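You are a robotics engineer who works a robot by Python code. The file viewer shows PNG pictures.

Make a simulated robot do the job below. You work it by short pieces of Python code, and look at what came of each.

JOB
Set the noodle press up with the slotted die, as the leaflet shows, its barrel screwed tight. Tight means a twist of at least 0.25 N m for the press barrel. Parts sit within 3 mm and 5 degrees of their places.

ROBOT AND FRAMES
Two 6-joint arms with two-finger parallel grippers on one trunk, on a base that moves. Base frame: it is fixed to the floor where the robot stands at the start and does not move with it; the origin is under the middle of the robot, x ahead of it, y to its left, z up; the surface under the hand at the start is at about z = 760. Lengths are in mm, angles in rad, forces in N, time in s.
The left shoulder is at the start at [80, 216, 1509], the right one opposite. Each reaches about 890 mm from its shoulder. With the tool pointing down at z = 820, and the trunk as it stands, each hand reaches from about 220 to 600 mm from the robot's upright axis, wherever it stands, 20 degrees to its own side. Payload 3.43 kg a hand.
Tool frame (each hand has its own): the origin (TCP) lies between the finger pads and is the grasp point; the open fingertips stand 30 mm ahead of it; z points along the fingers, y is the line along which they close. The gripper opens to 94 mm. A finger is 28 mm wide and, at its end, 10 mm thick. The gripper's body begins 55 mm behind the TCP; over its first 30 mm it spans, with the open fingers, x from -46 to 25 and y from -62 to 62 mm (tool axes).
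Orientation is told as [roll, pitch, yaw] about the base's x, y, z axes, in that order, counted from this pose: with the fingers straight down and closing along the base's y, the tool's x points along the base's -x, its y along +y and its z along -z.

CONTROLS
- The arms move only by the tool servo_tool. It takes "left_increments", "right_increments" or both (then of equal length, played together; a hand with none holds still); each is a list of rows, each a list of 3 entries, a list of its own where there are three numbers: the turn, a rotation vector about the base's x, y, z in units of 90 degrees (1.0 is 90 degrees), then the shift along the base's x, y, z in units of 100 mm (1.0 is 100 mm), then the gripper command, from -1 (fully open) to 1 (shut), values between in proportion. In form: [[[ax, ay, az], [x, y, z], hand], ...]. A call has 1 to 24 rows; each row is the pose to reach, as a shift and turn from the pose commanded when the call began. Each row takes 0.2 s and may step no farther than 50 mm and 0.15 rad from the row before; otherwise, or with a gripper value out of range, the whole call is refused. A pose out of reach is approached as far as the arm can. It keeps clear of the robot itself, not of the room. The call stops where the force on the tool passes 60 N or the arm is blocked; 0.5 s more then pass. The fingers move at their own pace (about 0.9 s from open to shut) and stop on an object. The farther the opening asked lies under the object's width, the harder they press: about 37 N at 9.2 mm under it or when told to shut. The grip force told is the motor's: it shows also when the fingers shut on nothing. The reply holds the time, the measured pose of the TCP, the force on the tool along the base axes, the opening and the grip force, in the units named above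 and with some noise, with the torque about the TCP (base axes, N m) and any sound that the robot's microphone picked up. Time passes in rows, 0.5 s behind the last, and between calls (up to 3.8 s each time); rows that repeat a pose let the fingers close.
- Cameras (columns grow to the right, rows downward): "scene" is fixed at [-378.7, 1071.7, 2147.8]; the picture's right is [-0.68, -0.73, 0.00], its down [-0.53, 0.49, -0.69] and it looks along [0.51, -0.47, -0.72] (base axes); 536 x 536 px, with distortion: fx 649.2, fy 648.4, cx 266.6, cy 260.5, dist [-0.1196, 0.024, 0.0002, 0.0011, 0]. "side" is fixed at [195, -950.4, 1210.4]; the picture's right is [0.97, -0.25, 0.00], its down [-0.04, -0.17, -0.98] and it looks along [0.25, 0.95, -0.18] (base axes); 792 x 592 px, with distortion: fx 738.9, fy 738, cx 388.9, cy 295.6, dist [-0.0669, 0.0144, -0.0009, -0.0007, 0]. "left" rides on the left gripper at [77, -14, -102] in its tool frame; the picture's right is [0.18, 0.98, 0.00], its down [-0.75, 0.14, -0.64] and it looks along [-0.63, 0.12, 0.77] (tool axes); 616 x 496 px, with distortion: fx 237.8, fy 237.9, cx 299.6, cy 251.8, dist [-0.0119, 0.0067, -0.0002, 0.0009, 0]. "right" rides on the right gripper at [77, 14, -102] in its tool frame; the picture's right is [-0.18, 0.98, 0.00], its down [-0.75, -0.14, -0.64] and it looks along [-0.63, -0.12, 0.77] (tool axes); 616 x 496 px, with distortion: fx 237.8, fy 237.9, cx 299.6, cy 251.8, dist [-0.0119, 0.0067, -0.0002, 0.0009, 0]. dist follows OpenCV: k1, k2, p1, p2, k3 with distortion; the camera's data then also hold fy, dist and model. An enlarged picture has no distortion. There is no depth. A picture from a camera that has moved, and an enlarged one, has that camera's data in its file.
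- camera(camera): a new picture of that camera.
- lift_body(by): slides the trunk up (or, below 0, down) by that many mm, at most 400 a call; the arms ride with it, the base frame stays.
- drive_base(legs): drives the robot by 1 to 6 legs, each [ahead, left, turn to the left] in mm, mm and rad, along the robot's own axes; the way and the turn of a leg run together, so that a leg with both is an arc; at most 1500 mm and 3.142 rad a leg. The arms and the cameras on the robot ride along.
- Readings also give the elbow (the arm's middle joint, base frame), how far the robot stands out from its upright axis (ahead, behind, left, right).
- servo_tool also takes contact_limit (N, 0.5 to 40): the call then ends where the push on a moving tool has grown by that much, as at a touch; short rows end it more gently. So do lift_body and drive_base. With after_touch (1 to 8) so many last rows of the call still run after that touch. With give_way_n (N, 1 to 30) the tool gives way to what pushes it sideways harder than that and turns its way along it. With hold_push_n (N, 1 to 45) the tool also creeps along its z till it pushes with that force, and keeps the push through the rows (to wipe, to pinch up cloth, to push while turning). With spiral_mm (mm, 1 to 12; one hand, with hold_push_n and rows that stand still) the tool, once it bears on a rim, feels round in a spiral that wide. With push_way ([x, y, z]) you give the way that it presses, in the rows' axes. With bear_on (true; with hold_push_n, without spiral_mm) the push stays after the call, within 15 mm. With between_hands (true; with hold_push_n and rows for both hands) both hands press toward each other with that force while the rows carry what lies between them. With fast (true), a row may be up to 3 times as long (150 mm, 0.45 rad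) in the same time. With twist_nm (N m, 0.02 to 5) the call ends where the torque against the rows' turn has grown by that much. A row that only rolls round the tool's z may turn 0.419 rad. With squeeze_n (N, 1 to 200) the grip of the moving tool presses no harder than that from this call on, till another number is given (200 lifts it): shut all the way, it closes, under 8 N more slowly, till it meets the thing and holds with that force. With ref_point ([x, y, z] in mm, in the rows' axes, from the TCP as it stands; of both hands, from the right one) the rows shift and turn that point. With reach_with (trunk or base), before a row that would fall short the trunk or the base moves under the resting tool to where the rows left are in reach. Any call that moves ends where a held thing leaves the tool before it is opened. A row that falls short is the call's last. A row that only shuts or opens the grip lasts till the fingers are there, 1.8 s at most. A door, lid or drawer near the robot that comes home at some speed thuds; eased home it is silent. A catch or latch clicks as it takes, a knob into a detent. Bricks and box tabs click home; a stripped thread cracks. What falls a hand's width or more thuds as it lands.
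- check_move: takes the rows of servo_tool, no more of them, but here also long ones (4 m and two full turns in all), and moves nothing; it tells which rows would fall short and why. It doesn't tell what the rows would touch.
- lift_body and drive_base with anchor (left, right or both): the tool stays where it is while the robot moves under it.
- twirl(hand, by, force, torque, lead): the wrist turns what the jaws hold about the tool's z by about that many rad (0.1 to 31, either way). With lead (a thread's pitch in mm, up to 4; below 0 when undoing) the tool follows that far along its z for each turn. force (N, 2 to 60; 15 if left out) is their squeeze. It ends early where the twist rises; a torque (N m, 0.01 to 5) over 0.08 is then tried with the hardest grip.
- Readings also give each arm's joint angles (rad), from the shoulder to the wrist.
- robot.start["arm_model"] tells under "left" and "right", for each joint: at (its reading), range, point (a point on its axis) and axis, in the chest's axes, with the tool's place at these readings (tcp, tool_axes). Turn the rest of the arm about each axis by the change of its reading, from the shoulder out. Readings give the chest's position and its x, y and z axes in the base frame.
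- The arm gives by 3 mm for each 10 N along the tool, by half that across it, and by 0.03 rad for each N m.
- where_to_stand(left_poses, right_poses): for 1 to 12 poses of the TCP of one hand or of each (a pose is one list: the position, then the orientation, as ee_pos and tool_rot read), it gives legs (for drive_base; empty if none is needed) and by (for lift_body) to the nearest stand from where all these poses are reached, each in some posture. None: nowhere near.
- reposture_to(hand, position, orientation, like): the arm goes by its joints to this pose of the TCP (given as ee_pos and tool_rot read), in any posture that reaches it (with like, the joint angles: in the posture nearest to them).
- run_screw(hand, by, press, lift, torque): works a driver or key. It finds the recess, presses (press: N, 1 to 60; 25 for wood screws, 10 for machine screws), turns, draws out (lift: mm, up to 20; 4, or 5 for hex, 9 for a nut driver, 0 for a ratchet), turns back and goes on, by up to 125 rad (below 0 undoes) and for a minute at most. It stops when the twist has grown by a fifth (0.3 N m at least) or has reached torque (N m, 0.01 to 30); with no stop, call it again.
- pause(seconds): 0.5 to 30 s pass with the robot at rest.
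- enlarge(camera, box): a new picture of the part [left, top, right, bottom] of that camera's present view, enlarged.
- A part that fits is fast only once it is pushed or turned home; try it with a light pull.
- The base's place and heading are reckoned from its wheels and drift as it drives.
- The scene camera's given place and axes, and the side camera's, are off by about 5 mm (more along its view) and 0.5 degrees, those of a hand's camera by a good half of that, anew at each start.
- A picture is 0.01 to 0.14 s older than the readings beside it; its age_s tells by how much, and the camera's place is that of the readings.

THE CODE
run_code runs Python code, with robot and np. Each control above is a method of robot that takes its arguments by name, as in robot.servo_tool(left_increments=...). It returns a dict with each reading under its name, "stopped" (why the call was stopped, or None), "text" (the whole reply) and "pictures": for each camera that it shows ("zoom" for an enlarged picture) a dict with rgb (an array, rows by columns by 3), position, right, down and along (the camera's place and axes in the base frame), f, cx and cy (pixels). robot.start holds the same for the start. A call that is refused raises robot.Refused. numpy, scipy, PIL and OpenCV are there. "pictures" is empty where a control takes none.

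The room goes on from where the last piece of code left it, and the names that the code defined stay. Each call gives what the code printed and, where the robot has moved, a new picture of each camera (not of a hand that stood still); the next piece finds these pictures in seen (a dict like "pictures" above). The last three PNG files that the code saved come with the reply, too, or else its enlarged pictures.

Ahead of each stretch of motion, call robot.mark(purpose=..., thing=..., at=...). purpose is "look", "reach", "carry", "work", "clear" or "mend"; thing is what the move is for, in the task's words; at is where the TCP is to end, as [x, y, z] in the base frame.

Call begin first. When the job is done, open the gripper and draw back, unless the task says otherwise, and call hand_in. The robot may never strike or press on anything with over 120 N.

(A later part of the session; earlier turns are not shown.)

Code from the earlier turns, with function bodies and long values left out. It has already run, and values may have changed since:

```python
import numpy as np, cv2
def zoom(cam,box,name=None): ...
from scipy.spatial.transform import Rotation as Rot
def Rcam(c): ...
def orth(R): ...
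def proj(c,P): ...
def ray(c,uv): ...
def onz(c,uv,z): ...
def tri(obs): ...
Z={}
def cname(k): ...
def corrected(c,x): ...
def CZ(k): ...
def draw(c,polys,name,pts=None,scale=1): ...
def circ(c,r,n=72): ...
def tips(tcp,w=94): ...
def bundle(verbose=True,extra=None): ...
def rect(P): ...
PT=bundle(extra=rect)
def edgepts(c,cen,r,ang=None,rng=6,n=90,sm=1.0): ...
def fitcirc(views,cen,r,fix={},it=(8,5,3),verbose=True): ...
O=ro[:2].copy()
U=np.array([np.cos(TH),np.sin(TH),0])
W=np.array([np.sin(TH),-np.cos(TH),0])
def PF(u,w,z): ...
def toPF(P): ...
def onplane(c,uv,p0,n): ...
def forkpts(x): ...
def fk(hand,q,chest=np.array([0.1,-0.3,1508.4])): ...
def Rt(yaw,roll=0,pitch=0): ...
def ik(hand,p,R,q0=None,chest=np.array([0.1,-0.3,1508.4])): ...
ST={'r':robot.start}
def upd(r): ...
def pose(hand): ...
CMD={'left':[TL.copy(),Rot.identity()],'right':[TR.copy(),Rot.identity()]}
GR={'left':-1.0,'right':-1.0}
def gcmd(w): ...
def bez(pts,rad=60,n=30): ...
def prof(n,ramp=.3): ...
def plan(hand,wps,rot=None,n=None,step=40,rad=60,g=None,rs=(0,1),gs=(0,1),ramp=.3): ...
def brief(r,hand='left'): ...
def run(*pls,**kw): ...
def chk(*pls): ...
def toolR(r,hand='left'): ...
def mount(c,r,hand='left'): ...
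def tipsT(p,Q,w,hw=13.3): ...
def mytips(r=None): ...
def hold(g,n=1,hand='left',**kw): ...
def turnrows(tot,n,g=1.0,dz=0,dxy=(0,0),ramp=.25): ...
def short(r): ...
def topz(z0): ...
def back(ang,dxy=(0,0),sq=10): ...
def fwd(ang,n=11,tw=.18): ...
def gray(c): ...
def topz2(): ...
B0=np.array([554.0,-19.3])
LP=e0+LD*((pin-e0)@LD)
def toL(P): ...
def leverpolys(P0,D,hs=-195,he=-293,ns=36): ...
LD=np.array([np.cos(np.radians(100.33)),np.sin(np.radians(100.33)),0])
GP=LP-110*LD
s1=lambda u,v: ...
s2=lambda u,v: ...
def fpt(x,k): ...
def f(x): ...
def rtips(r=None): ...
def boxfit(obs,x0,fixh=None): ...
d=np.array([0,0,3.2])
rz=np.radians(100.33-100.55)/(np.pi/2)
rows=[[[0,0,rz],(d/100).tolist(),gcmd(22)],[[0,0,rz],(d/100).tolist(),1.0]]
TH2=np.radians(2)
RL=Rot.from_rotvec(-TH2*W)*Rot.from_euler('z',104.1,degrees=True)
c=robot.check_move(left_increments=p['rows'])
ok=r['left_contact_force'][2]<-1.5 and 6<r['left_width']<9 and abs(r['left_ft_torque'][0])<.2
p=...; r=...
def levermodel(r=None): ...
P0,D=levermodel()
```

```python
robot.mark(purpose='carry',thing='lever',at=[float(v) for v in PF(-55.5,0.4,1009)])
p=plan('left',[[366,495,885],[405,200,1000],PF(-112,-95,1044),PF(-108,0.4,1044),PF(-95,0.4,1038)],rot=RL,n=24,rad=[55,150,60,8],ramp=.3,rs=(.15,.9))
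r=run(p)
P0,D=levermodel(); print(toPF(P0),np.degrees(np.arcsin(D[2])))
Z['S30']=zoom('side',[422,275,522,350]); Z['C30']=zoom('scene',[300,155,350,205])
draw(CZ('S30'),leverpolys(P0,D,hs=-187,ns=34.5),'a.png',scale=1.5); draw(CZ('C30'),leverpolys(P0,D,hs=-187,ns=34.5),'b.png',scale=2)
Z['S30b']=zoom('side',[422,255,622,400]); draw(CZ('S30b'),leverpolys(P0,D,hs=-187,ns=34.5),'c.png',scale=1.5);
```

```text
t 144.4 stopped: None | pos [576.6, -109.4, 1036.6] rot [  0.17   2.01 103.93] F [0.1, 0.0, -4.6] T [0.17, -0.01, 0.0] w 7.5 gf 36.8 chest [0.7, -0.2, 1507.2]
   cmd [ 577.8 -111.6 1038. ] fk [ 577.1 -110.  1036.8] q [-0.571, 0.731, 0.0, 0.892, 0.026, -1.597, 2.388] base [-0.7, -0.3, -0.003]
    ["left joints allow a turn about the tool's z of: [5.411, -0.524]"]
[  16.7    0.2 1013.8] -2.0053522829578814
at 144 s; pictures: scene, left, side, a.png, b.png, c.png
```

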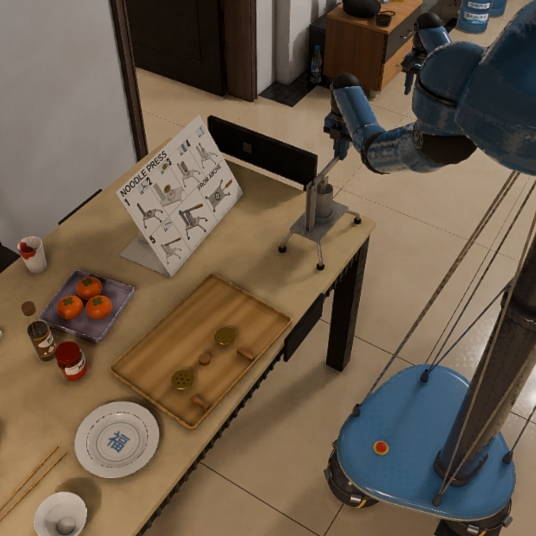

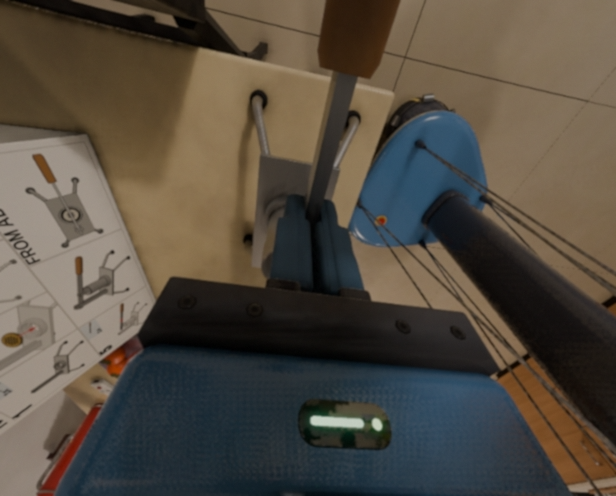

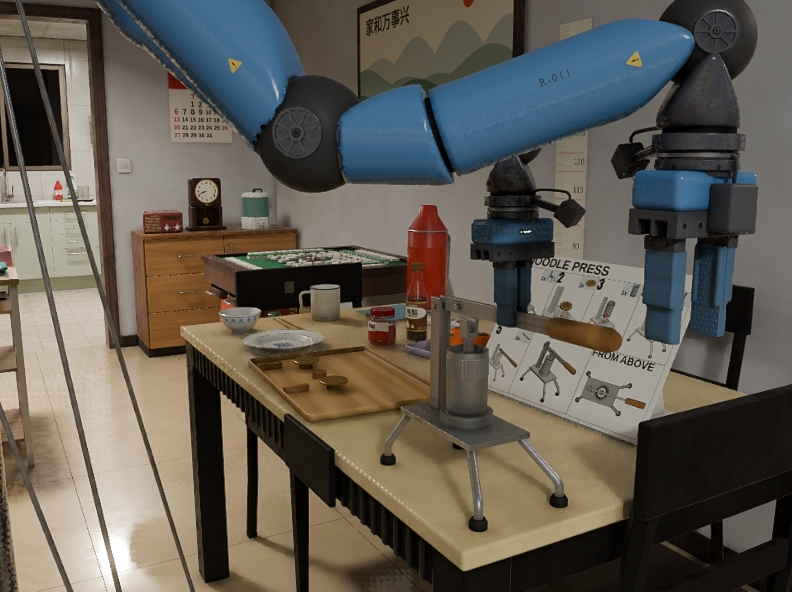

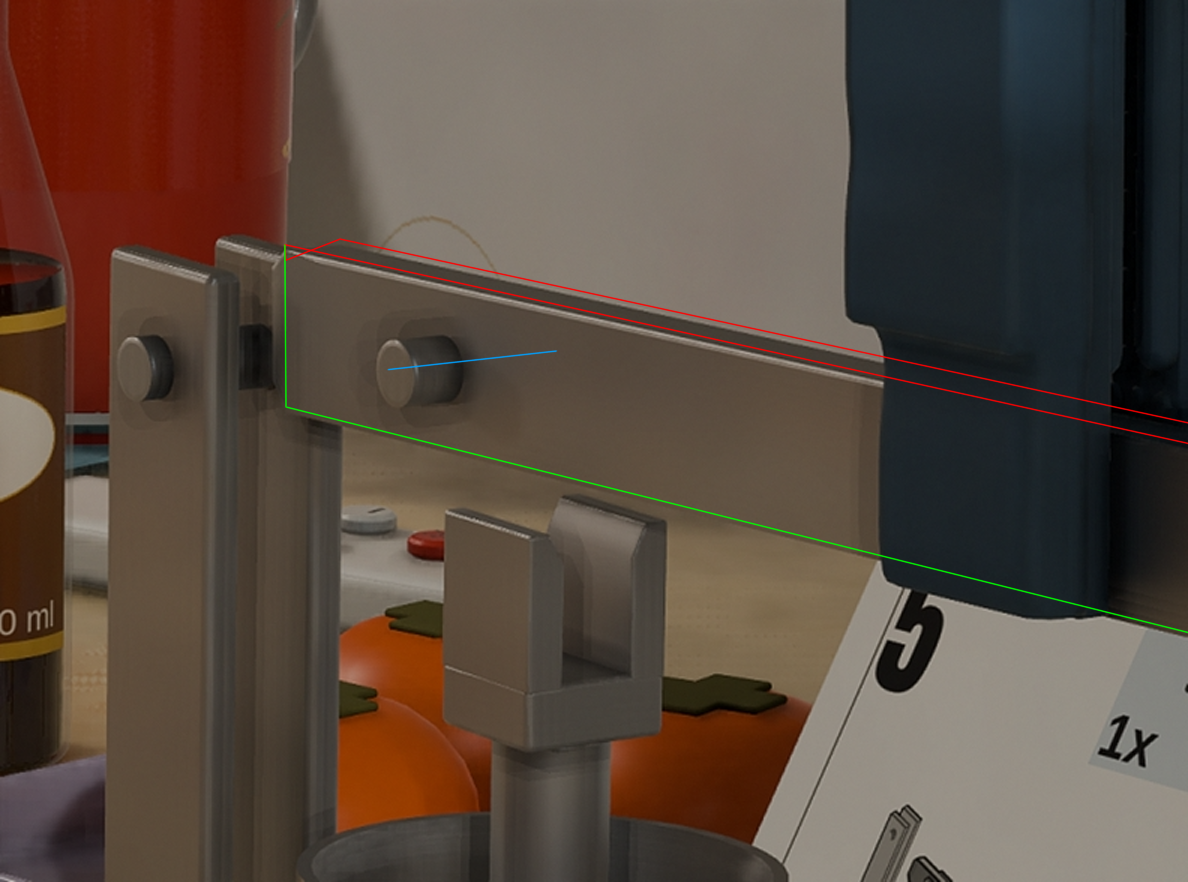

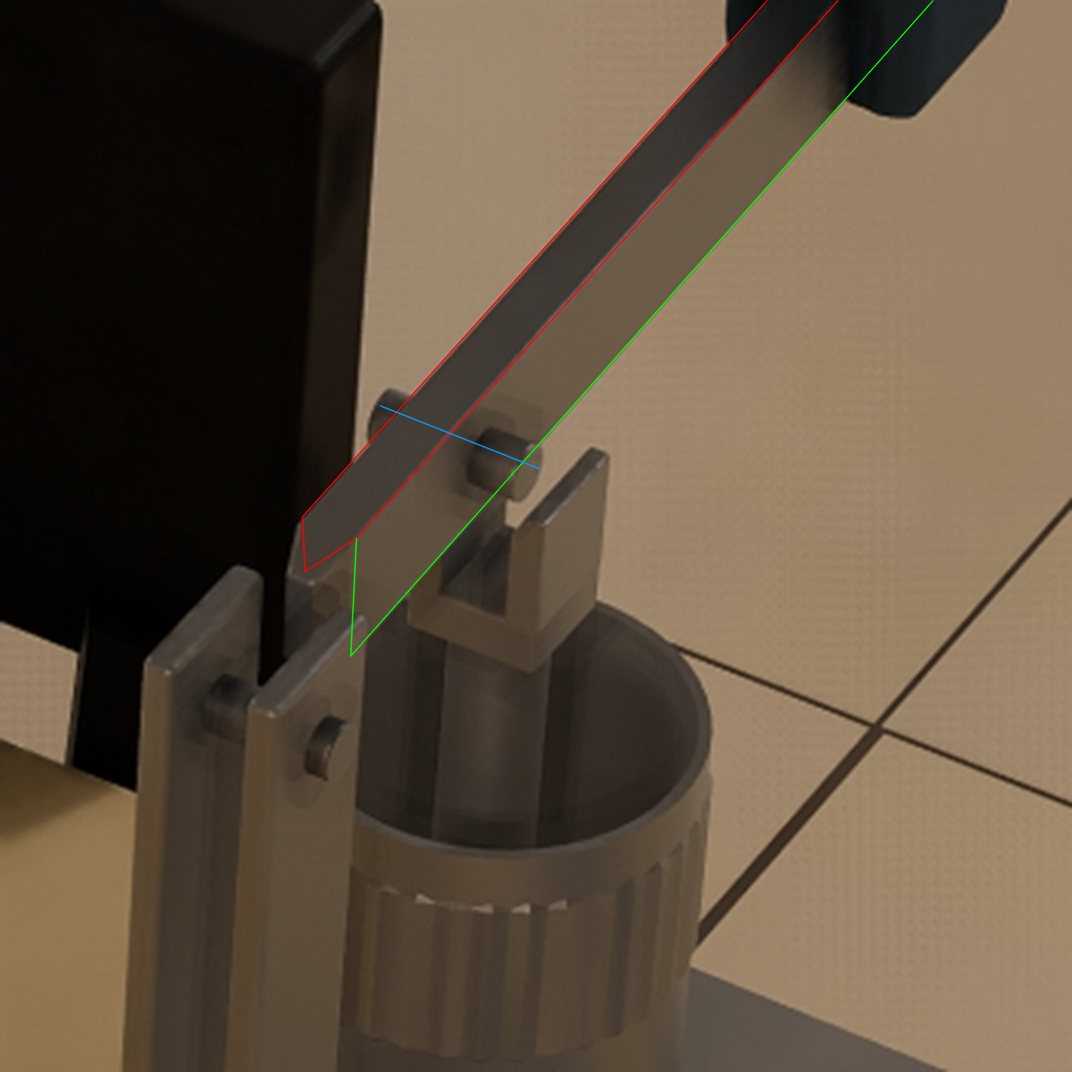

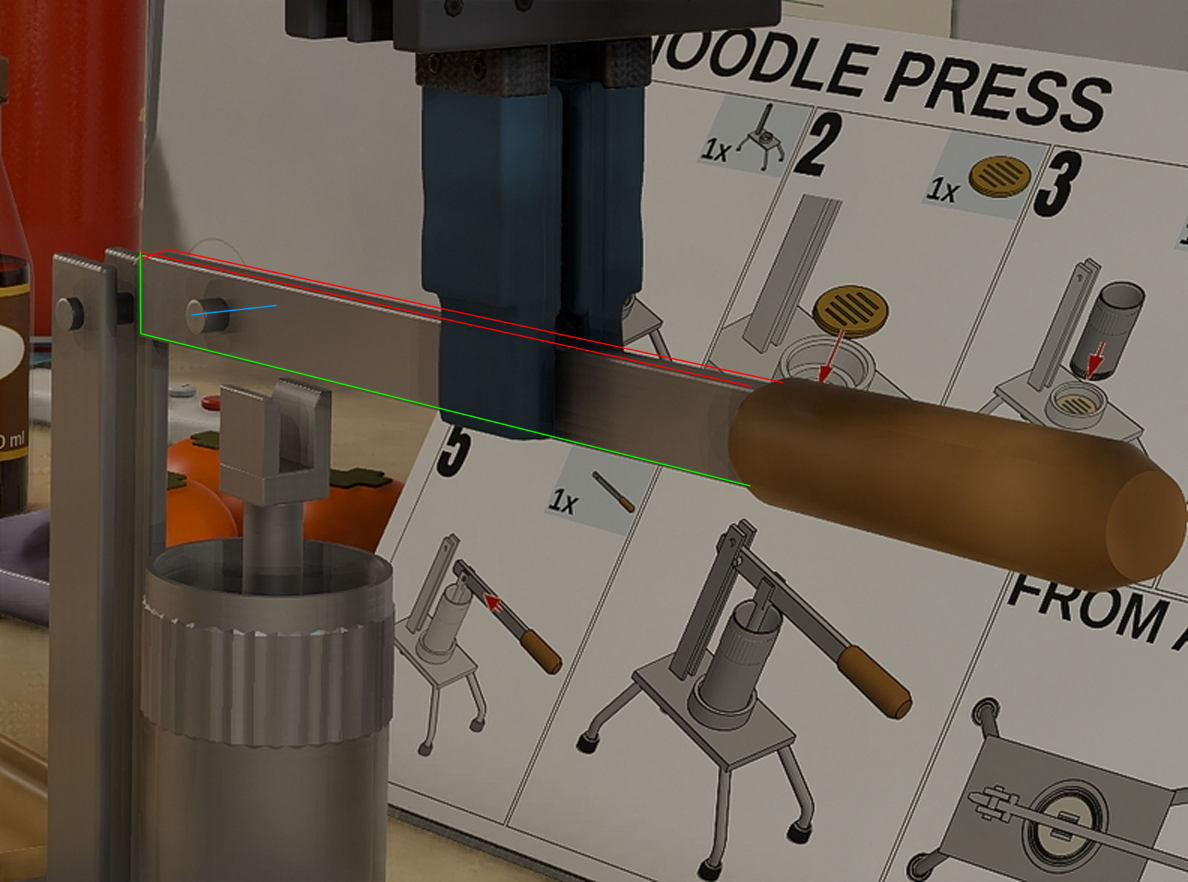

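```python
robot.mark(purpose='carry',thing='lever',at=[float(v) for v in PF(-93,0.4,1014.5)])
p=plan('left',[CMD['left'][0]+0.1*W+0.5*U+[0,0,-22.2]],n=6)
r=run(p,contact_limit=3)
P0,D=levermodel(); print(toPF(P0),np.degrees(np.arcsin(D[2])))
Z['S32']=zoom('side',[422,285,512,352]); Z['C32']=zoom('scene',[302,165,342,205])
cs,cc=CZ('S32'),CZ('C32')
P0n=PF(17.2,0.35,991.0); Dn=U*np.cos(np.radians(1.85))+[0,0,-np.sin(np.radians(1.85))]
draw(cs,leverpolys(P0n,Dn,hs=-187,ns=34.5),'a.png',scale=1.5); draw(cc,leverpolys(P0n,Dn,hs=-187,ns=34.5),'b.png',scale=2);
```

```text
t 146.2 stopped: None | pos [576.6, -110.9, 1016.0] rot [  0.17   2.01 103.93] F [0.3, 0.6, -3.5] T [0.23, 0.03, -0.01] w 7.5 gf 37.5 chest [1.5, -1.2, 1507.1]
   cmd [ 577.8 -111.1 1015.8] fk [ 577.8 -111.6 1014.8] q [-0.572, 0.742, 0.0, 0.803, 0.026, -1.518, 2.388] base [-0.7, -0.3, -0.003]
    ["left joints allow a turn about the tool's z of: [5.411, -0.524]"]
[ 15.2  -0.2 993.2] -2.0053522829578814
at 146 s; pictures: scene, left, side, a.png, b.png
```

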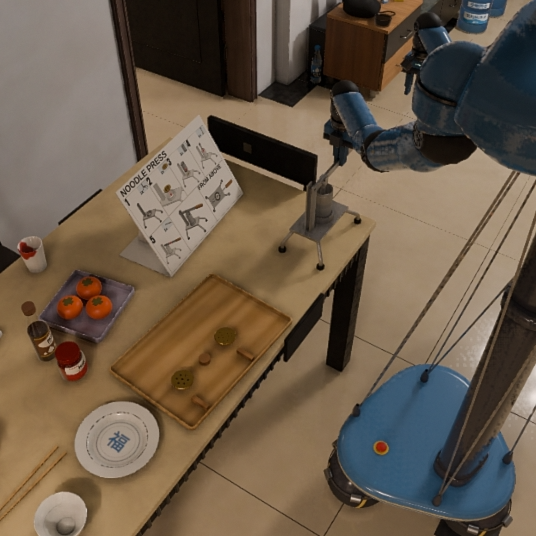

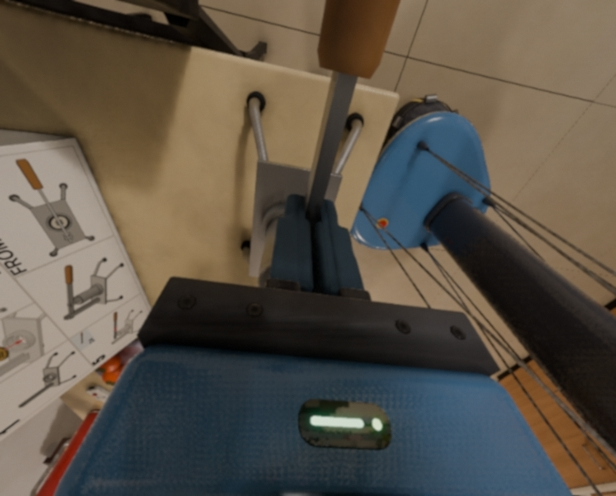

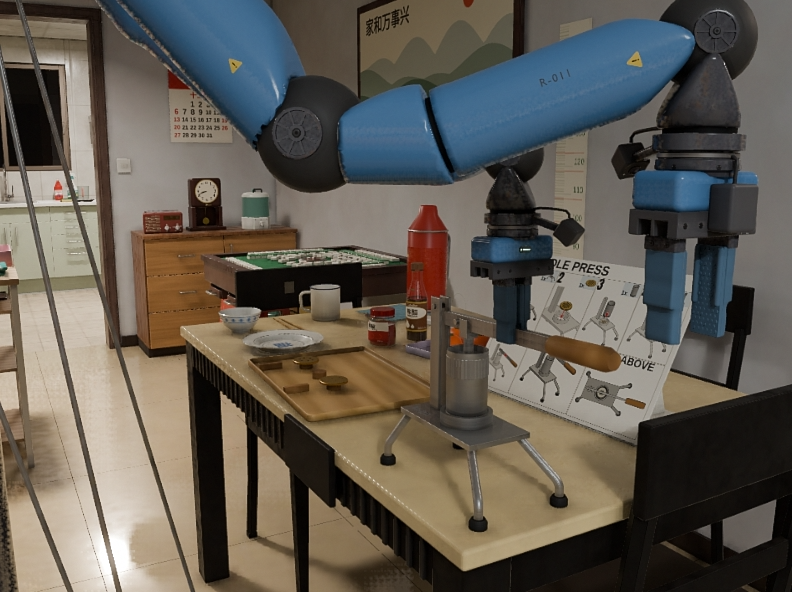

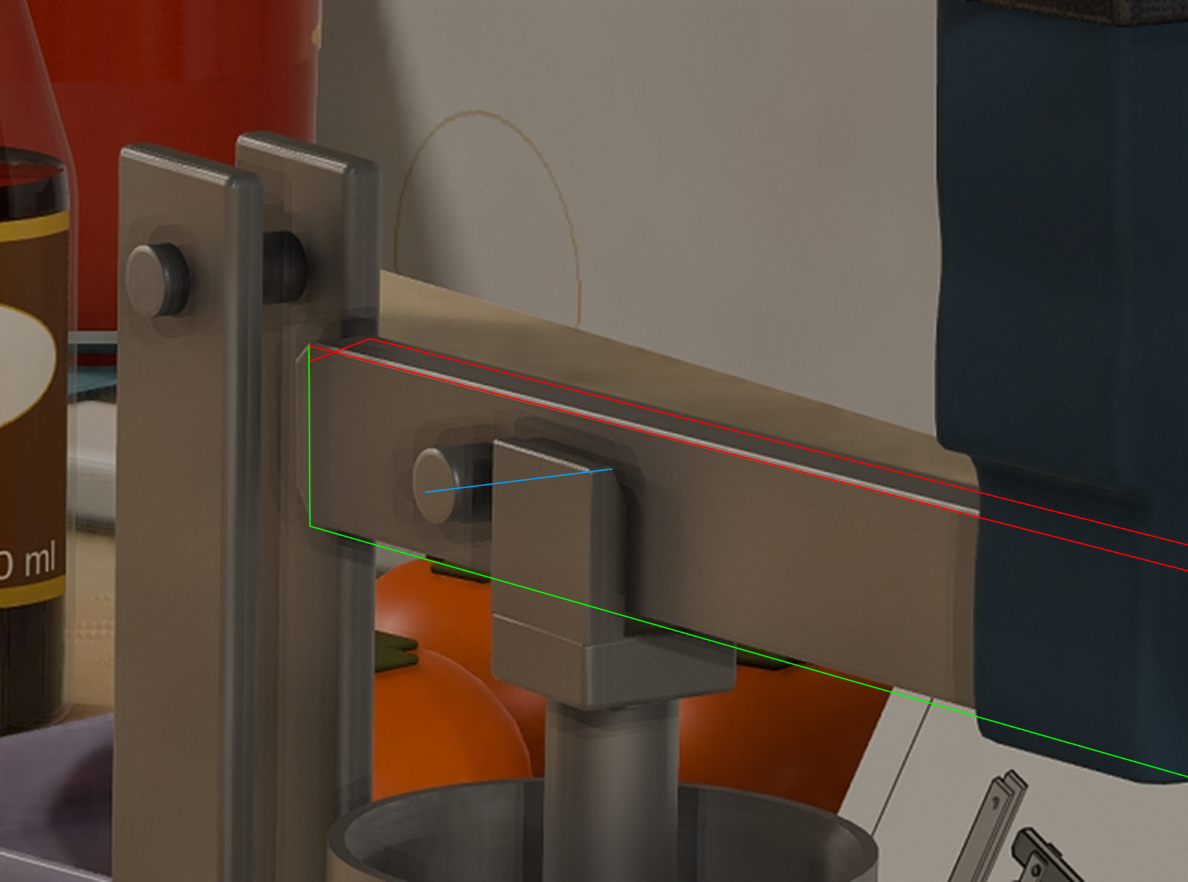

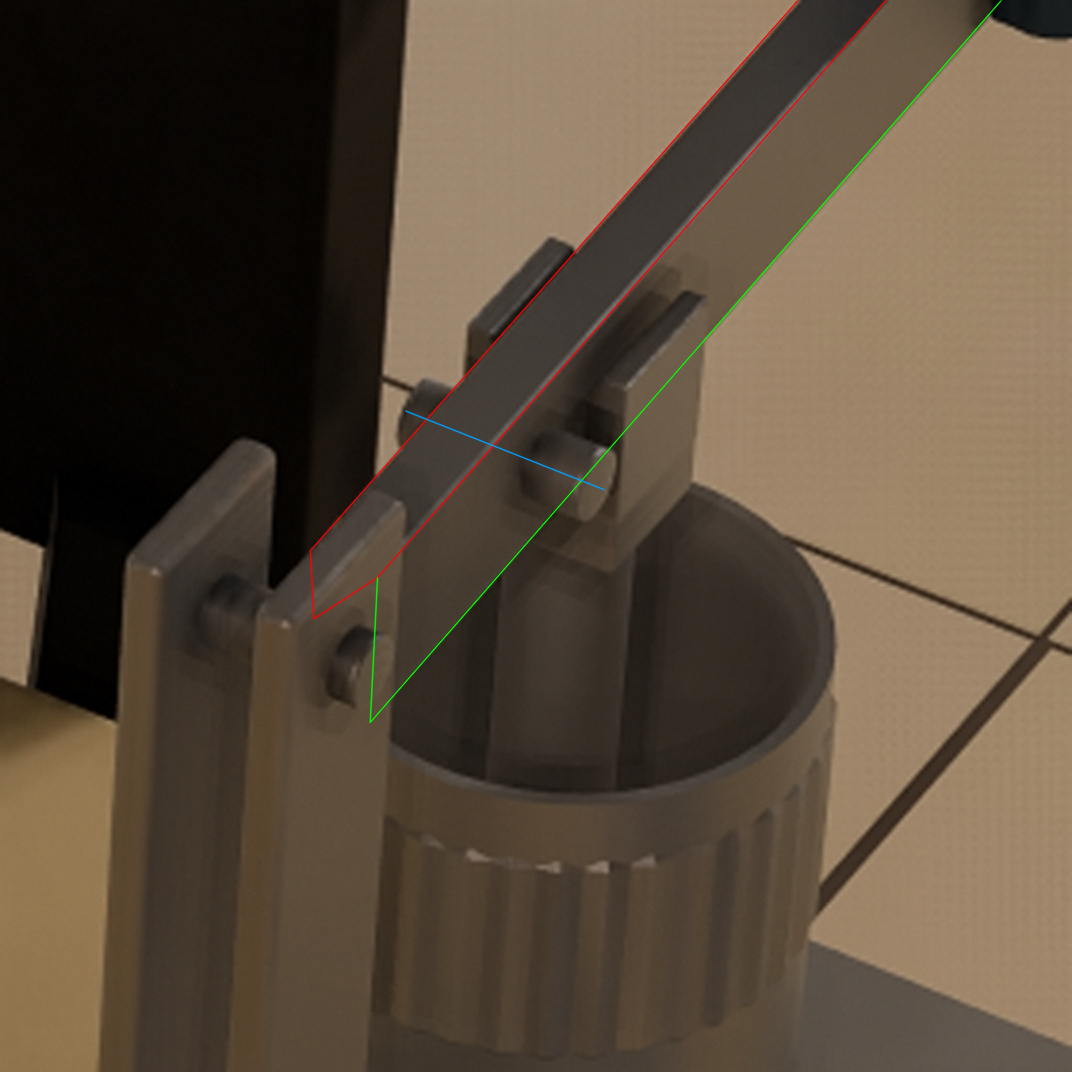

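```python
robot.mark(purpose='carry',thing='lever',at=[float(v) for v in PF(-55.5,0.4,1013)])
p0=CMD['left'][0].copy(); dv=U*1.0+np.array([0,0,-0.036])-0.004*W
rows=[[[0,0,0],(dv*d/100).tolist(),1.0] for d in (3,8,14,20,26,31,34,36,37.5,39,40.5)]
r=upd(robot.servo_tool(left_increments=rows,contact_limit=3.5))
dd=(np.array(r['left_ee_pos'])-p0)@U; CMD['left'][0]=p0+dv*dd; brief(r); print('went',dd)
P0,D=levermodel(); print(toPF(P0),np.degrees(np.arcsin(D[2])))
Z['S33']=zoom('side',[415,285,505,352]); Z['C33']=zoom('scene',[298,168,338,208])
cs,cc=CZ('S33'),CZ('C33')
P0n=PF(54.8,0.2,989.9)
draw(cs,leverpolys(P0n,Dn,hs=-187,ns=34.5),'a.png',scale=1.5); draw(cc,leverpolys(P0n,Dn,hs=-187,ns=34.5),'b.png',scale=2);
```

```text
t 149.1 stopped: stopped in row 11 (left hand): the force on the tool changed by as much as was asked; the commanded pose now lies on the row's line, as far along as the tool got | pos [567.7, -74.9, 1014.8] rot [  0.06   1.89 104.11] F [0.0, -2.1, -3.1] T [0.2, 0.08, 0.04] w 7.5 gf 37.1 chest [1.5, -1.3, 1507.1]
   cmd [ 568.4  -74.7 1014.4] fk [ 568.7  -75.4 1013.6] q [-0.527, 0.63, 0.0, 1.002, 0.026, -1.609, 2.344] base [-0.7, -0.3, -0.003]
    ["left joints allow a turn about the tool's z of: [5.236, -0.524]", "stopped in row 11 (left hand): the force on the tool changed by as much as was asked; the commanded pose now lies on the row's line, as far along as the tool got"]
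went 37.56563859406544
[ 52.4  -0.3 992.2] -1.8907607239317168
at 149 s; pictures: scene, left, side, a.png, b.png
```

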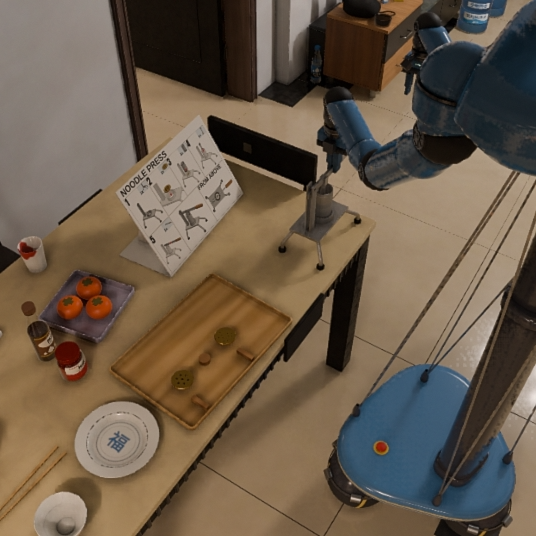

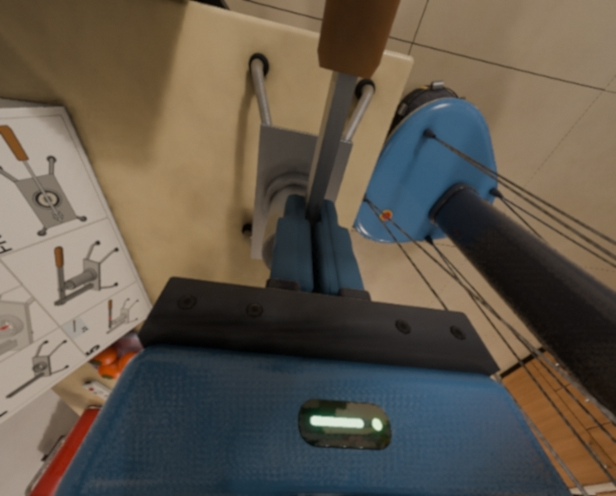

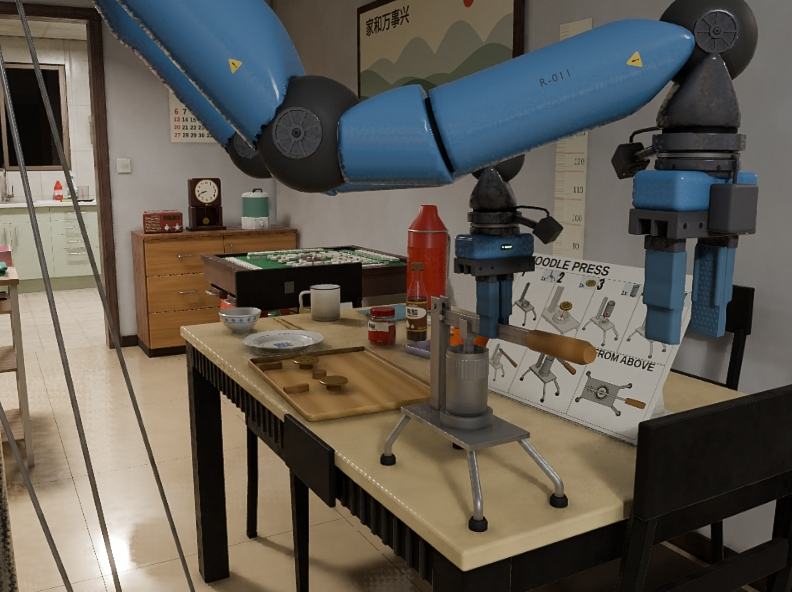

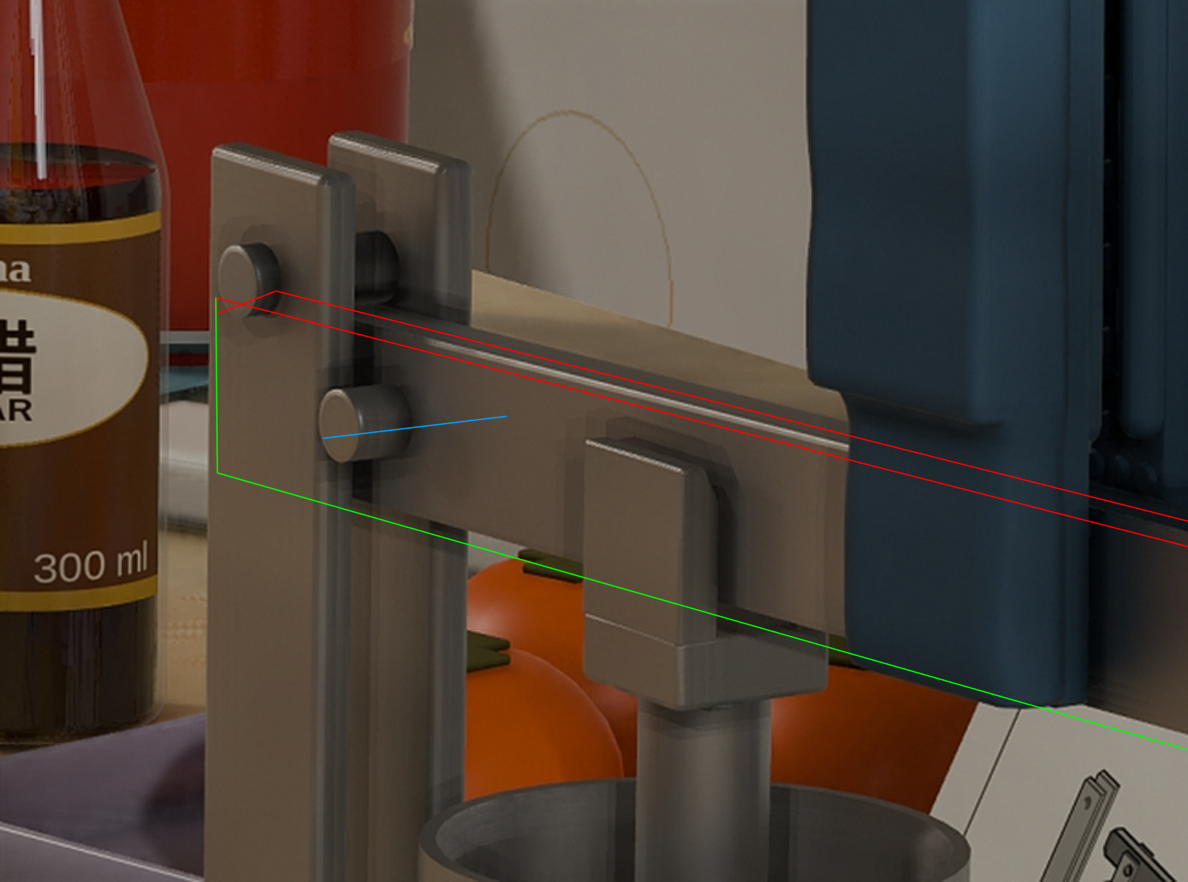

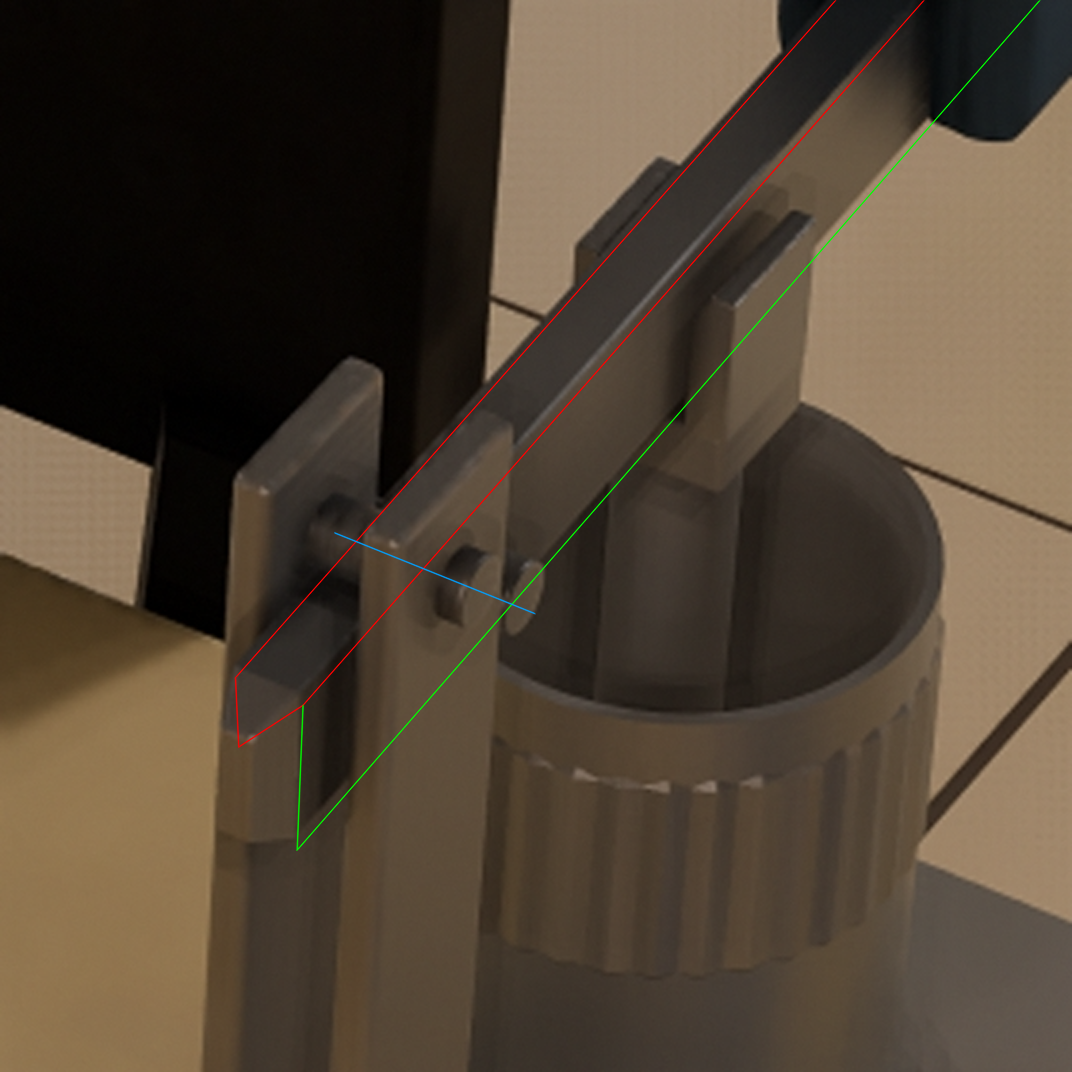

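```python
robot.mark(purpose='carry',thing='lever',at=[float(v) for v in PF(-56,0.4,1009)])
rv=np.radians(2.45)*W; rel=-110*Dn+19*np.cross(W,Dn)*np.sign(np.cross(W,Dn)[2])
rows=[]
for a in prof(5,.4):
    dq=Rot.from_rotvec(rv*a).apply(rel)-rel+np.array([0,0,-0.9])*a
    rows.append([(rv*a/(np.pi/2)).tolist(),(dq/100).tolist(),1.0])
print(dq@U,dq[2])
r=upd(robot.servo_tool(left_increments=rows)); CMD['left']=[CMD['left'][0]+dq,Rot.from_rotvec(rv)*CMD['left'][1]]; brief(r)
Z['S34']=zoom('side',[415,285,505,352],'a.png'); Z['C34']=zoom('scene',[298,168,338,208],'b.png')
```

```text
-0.8636446079319924 -5.594162553490969
t 150.3 stopped: None | pos [568.0, -76.5, 1010.1] rot [ -0.06  -0.4  103.93] F [0.9, -2.1, -0.1] T [0.18, 0.01, -0.01] w 7.5 gf 37.5 chest [1.3, -1.2, 1508.4]
   cmd [ 568.7  -75.5 1008.9] fk [ 569.7  -76.4 1010.8] q [-0.539, 0.658, 0.0, 0.939, -0.005, -1.6, 2.353] base [-0.7, -0.3, -0.003]
    ["left joints allow a turn about the tool's z of: [5.236, -0.524]"]
at 150 s; pictures: scene, left, side, a.png, b.png
```

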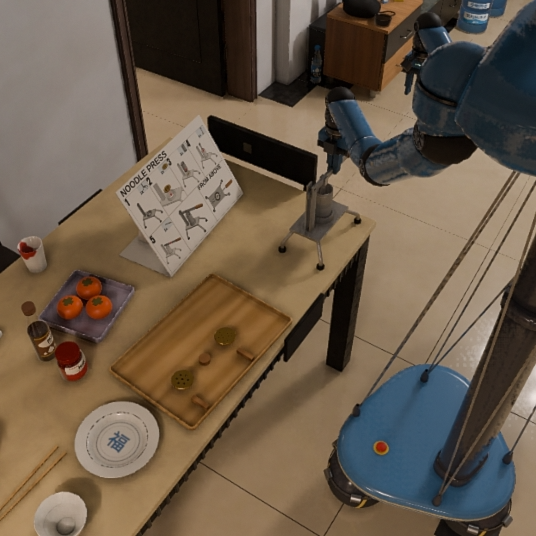

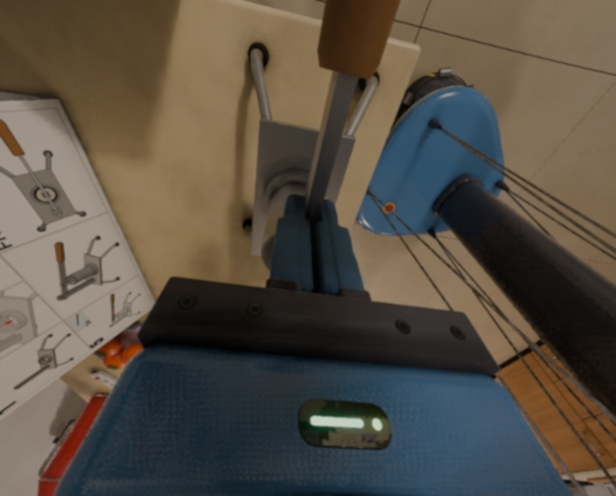

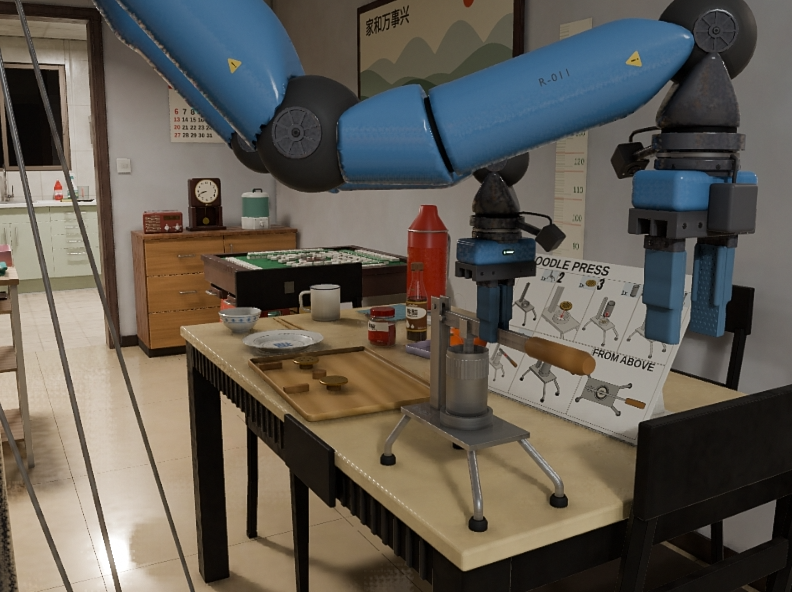

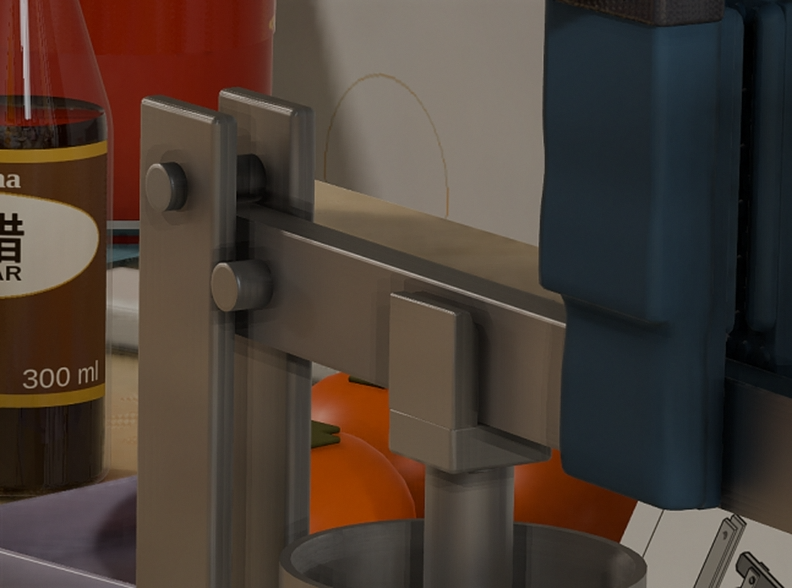

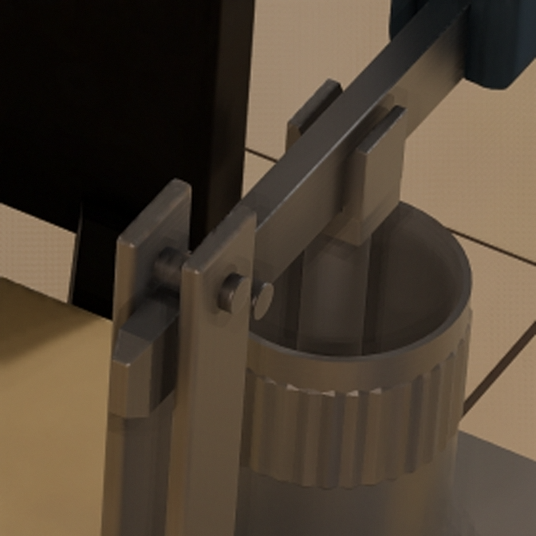

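```python
robot.mark(purpose='clear',thing='lever',at=[float(v) for v in PF(-56,0.4,1009)])
r=hold(gcmd(50),1)
Z['S35']=zoom('side',[415,285,505,352],'a.png'); Z['C35']=zoom('scene',[298,168,338,208],'b.png')
```

```text
t 151.2 stopped: None | pos [568.4, -75.0, 1008.5] rot [ -0.06  -0.52 104.05] F [-0.4, 0.1, -0.3] T [0.0, 0.0, 0.02] w 50.0 gf 0.1 chest [1.7, -1.2, 1508.4]
   cmd [ 568.7  -75.5 1008.9] fk [ 569.6  -75.8 1009. ] q [-0.539, 0.658, 0.0, 0.934, -0.007, -1.597, 2.354] base [-0.7, -0.3, -0.003]
    ["left joints allow a turn about the tool's z of: [5.236, -0.524]"]
at 151 s; pictures: scene, left, side, a.png, b.png
```

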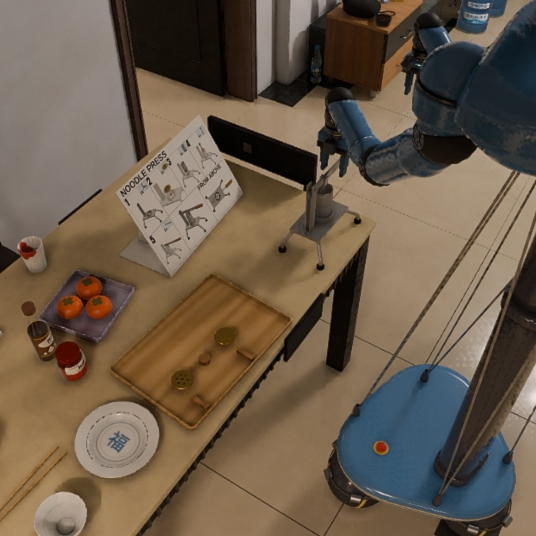

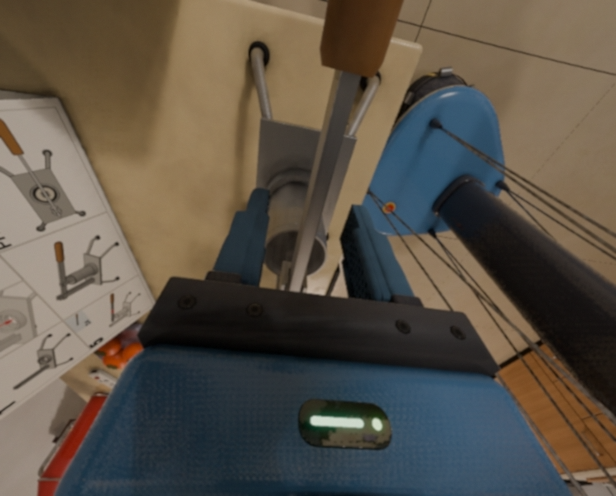

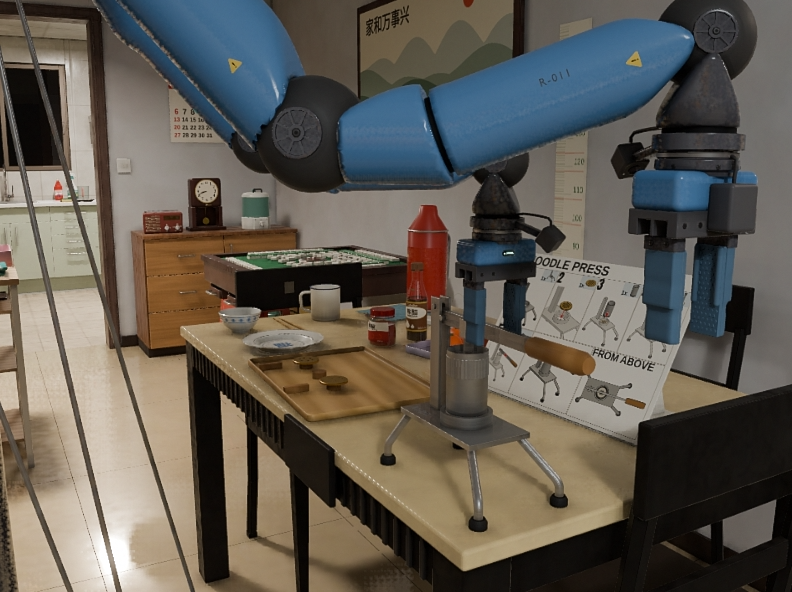

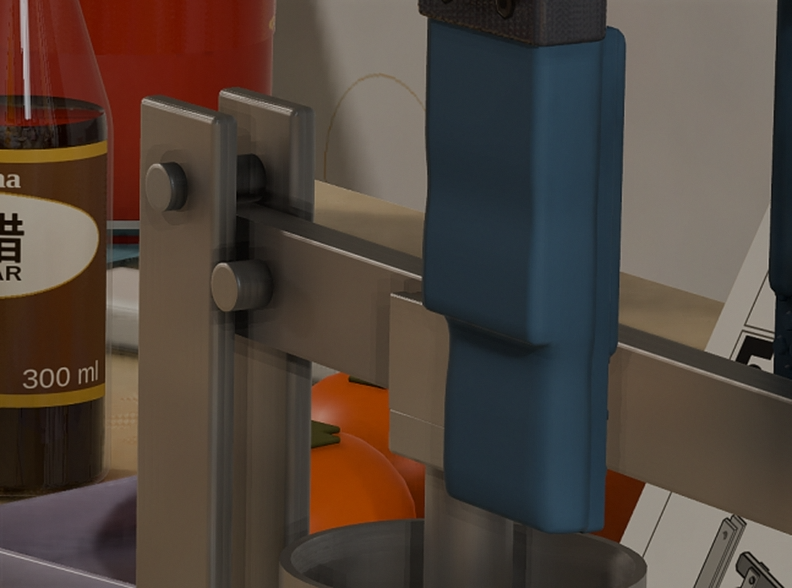

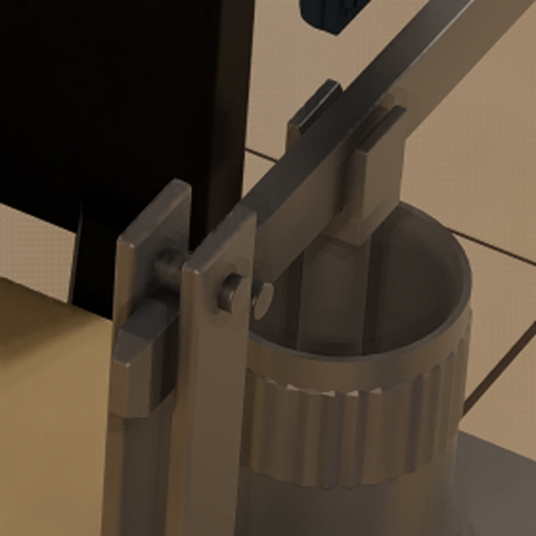

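```python
robot.mark(purpose='clear',thing='lever',at=[490,300,1055])
p=plan('left',[PF(-56,0,1085),[500,30,1075],[495,300,1055]],rot=70,g=-1.0,gs=(.1,.7),rs=(.2,1),step=42,rad=[28,100],ramp=.3)
print(np.array([toPF(a) for a in p['pos'][:7]]))
c=robot.check_move(left_increments=p['rows']); print(c['text'])
if c['text'].startswith('every'):
    n=len(p['rows'])
    pr={'hand':'right','rows':[[[0,0,0],[0,0,0],float(GR['right']+(-1-GR['right'])*min(1,(i+1)/5))] for i in range(n)],'end':CMD['right'],'g':-1.0}
    r=run(p,pr)
Z['S36']=zoom('side',[375,280,615,545]); Z['C36']=zoom('scene',[280,115,380,235]); Z['S37']=zoom('side',[415,285,515,360])
ref=[circ([*B0,955.3],28.8),circ([*O,867.6],36.7),np.array([PT[k] for k in 'ABCDA'])]
draw(CZ('S36'),ref,'a.png',scale=1.5); draw(CZ('C36'),ref,'b.png',scale=2)
Df=U*np.cos(.009)+[0,0,np.sin(.009)]
draw(CZ('S37'),leverpolys(PF(54.5,0.3,990.4),Df,hs=-187,ns=34.5)+[np.array([[*B0,955],[*B0,997.5]])],'c.png',scale=1.5);
```

```text
[[ -57.6    0.3 1016.6]
 [ -57.1    0.2 1038.6]
 [ -53.8   -0.8 1071.5]
 [ -20.   -12.4 1081.9]
 [  19.6  -24.9 1078.6]
 [  60.8  -29.6 1075.2]
 [ 102.2  -27.6 1071.9]]
left hand would fall short: row 8, 9, 10 (row 8: joint 5 at its end (1 is at the shoulder); short by 42.0 mm and 0.07 rad; another posture of the arm reaches the last pose; with reach_with the robot looks for a place from which the rows are in reach)
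at 151 s; pictures: scene, side, a.png, b.png, c.png
```

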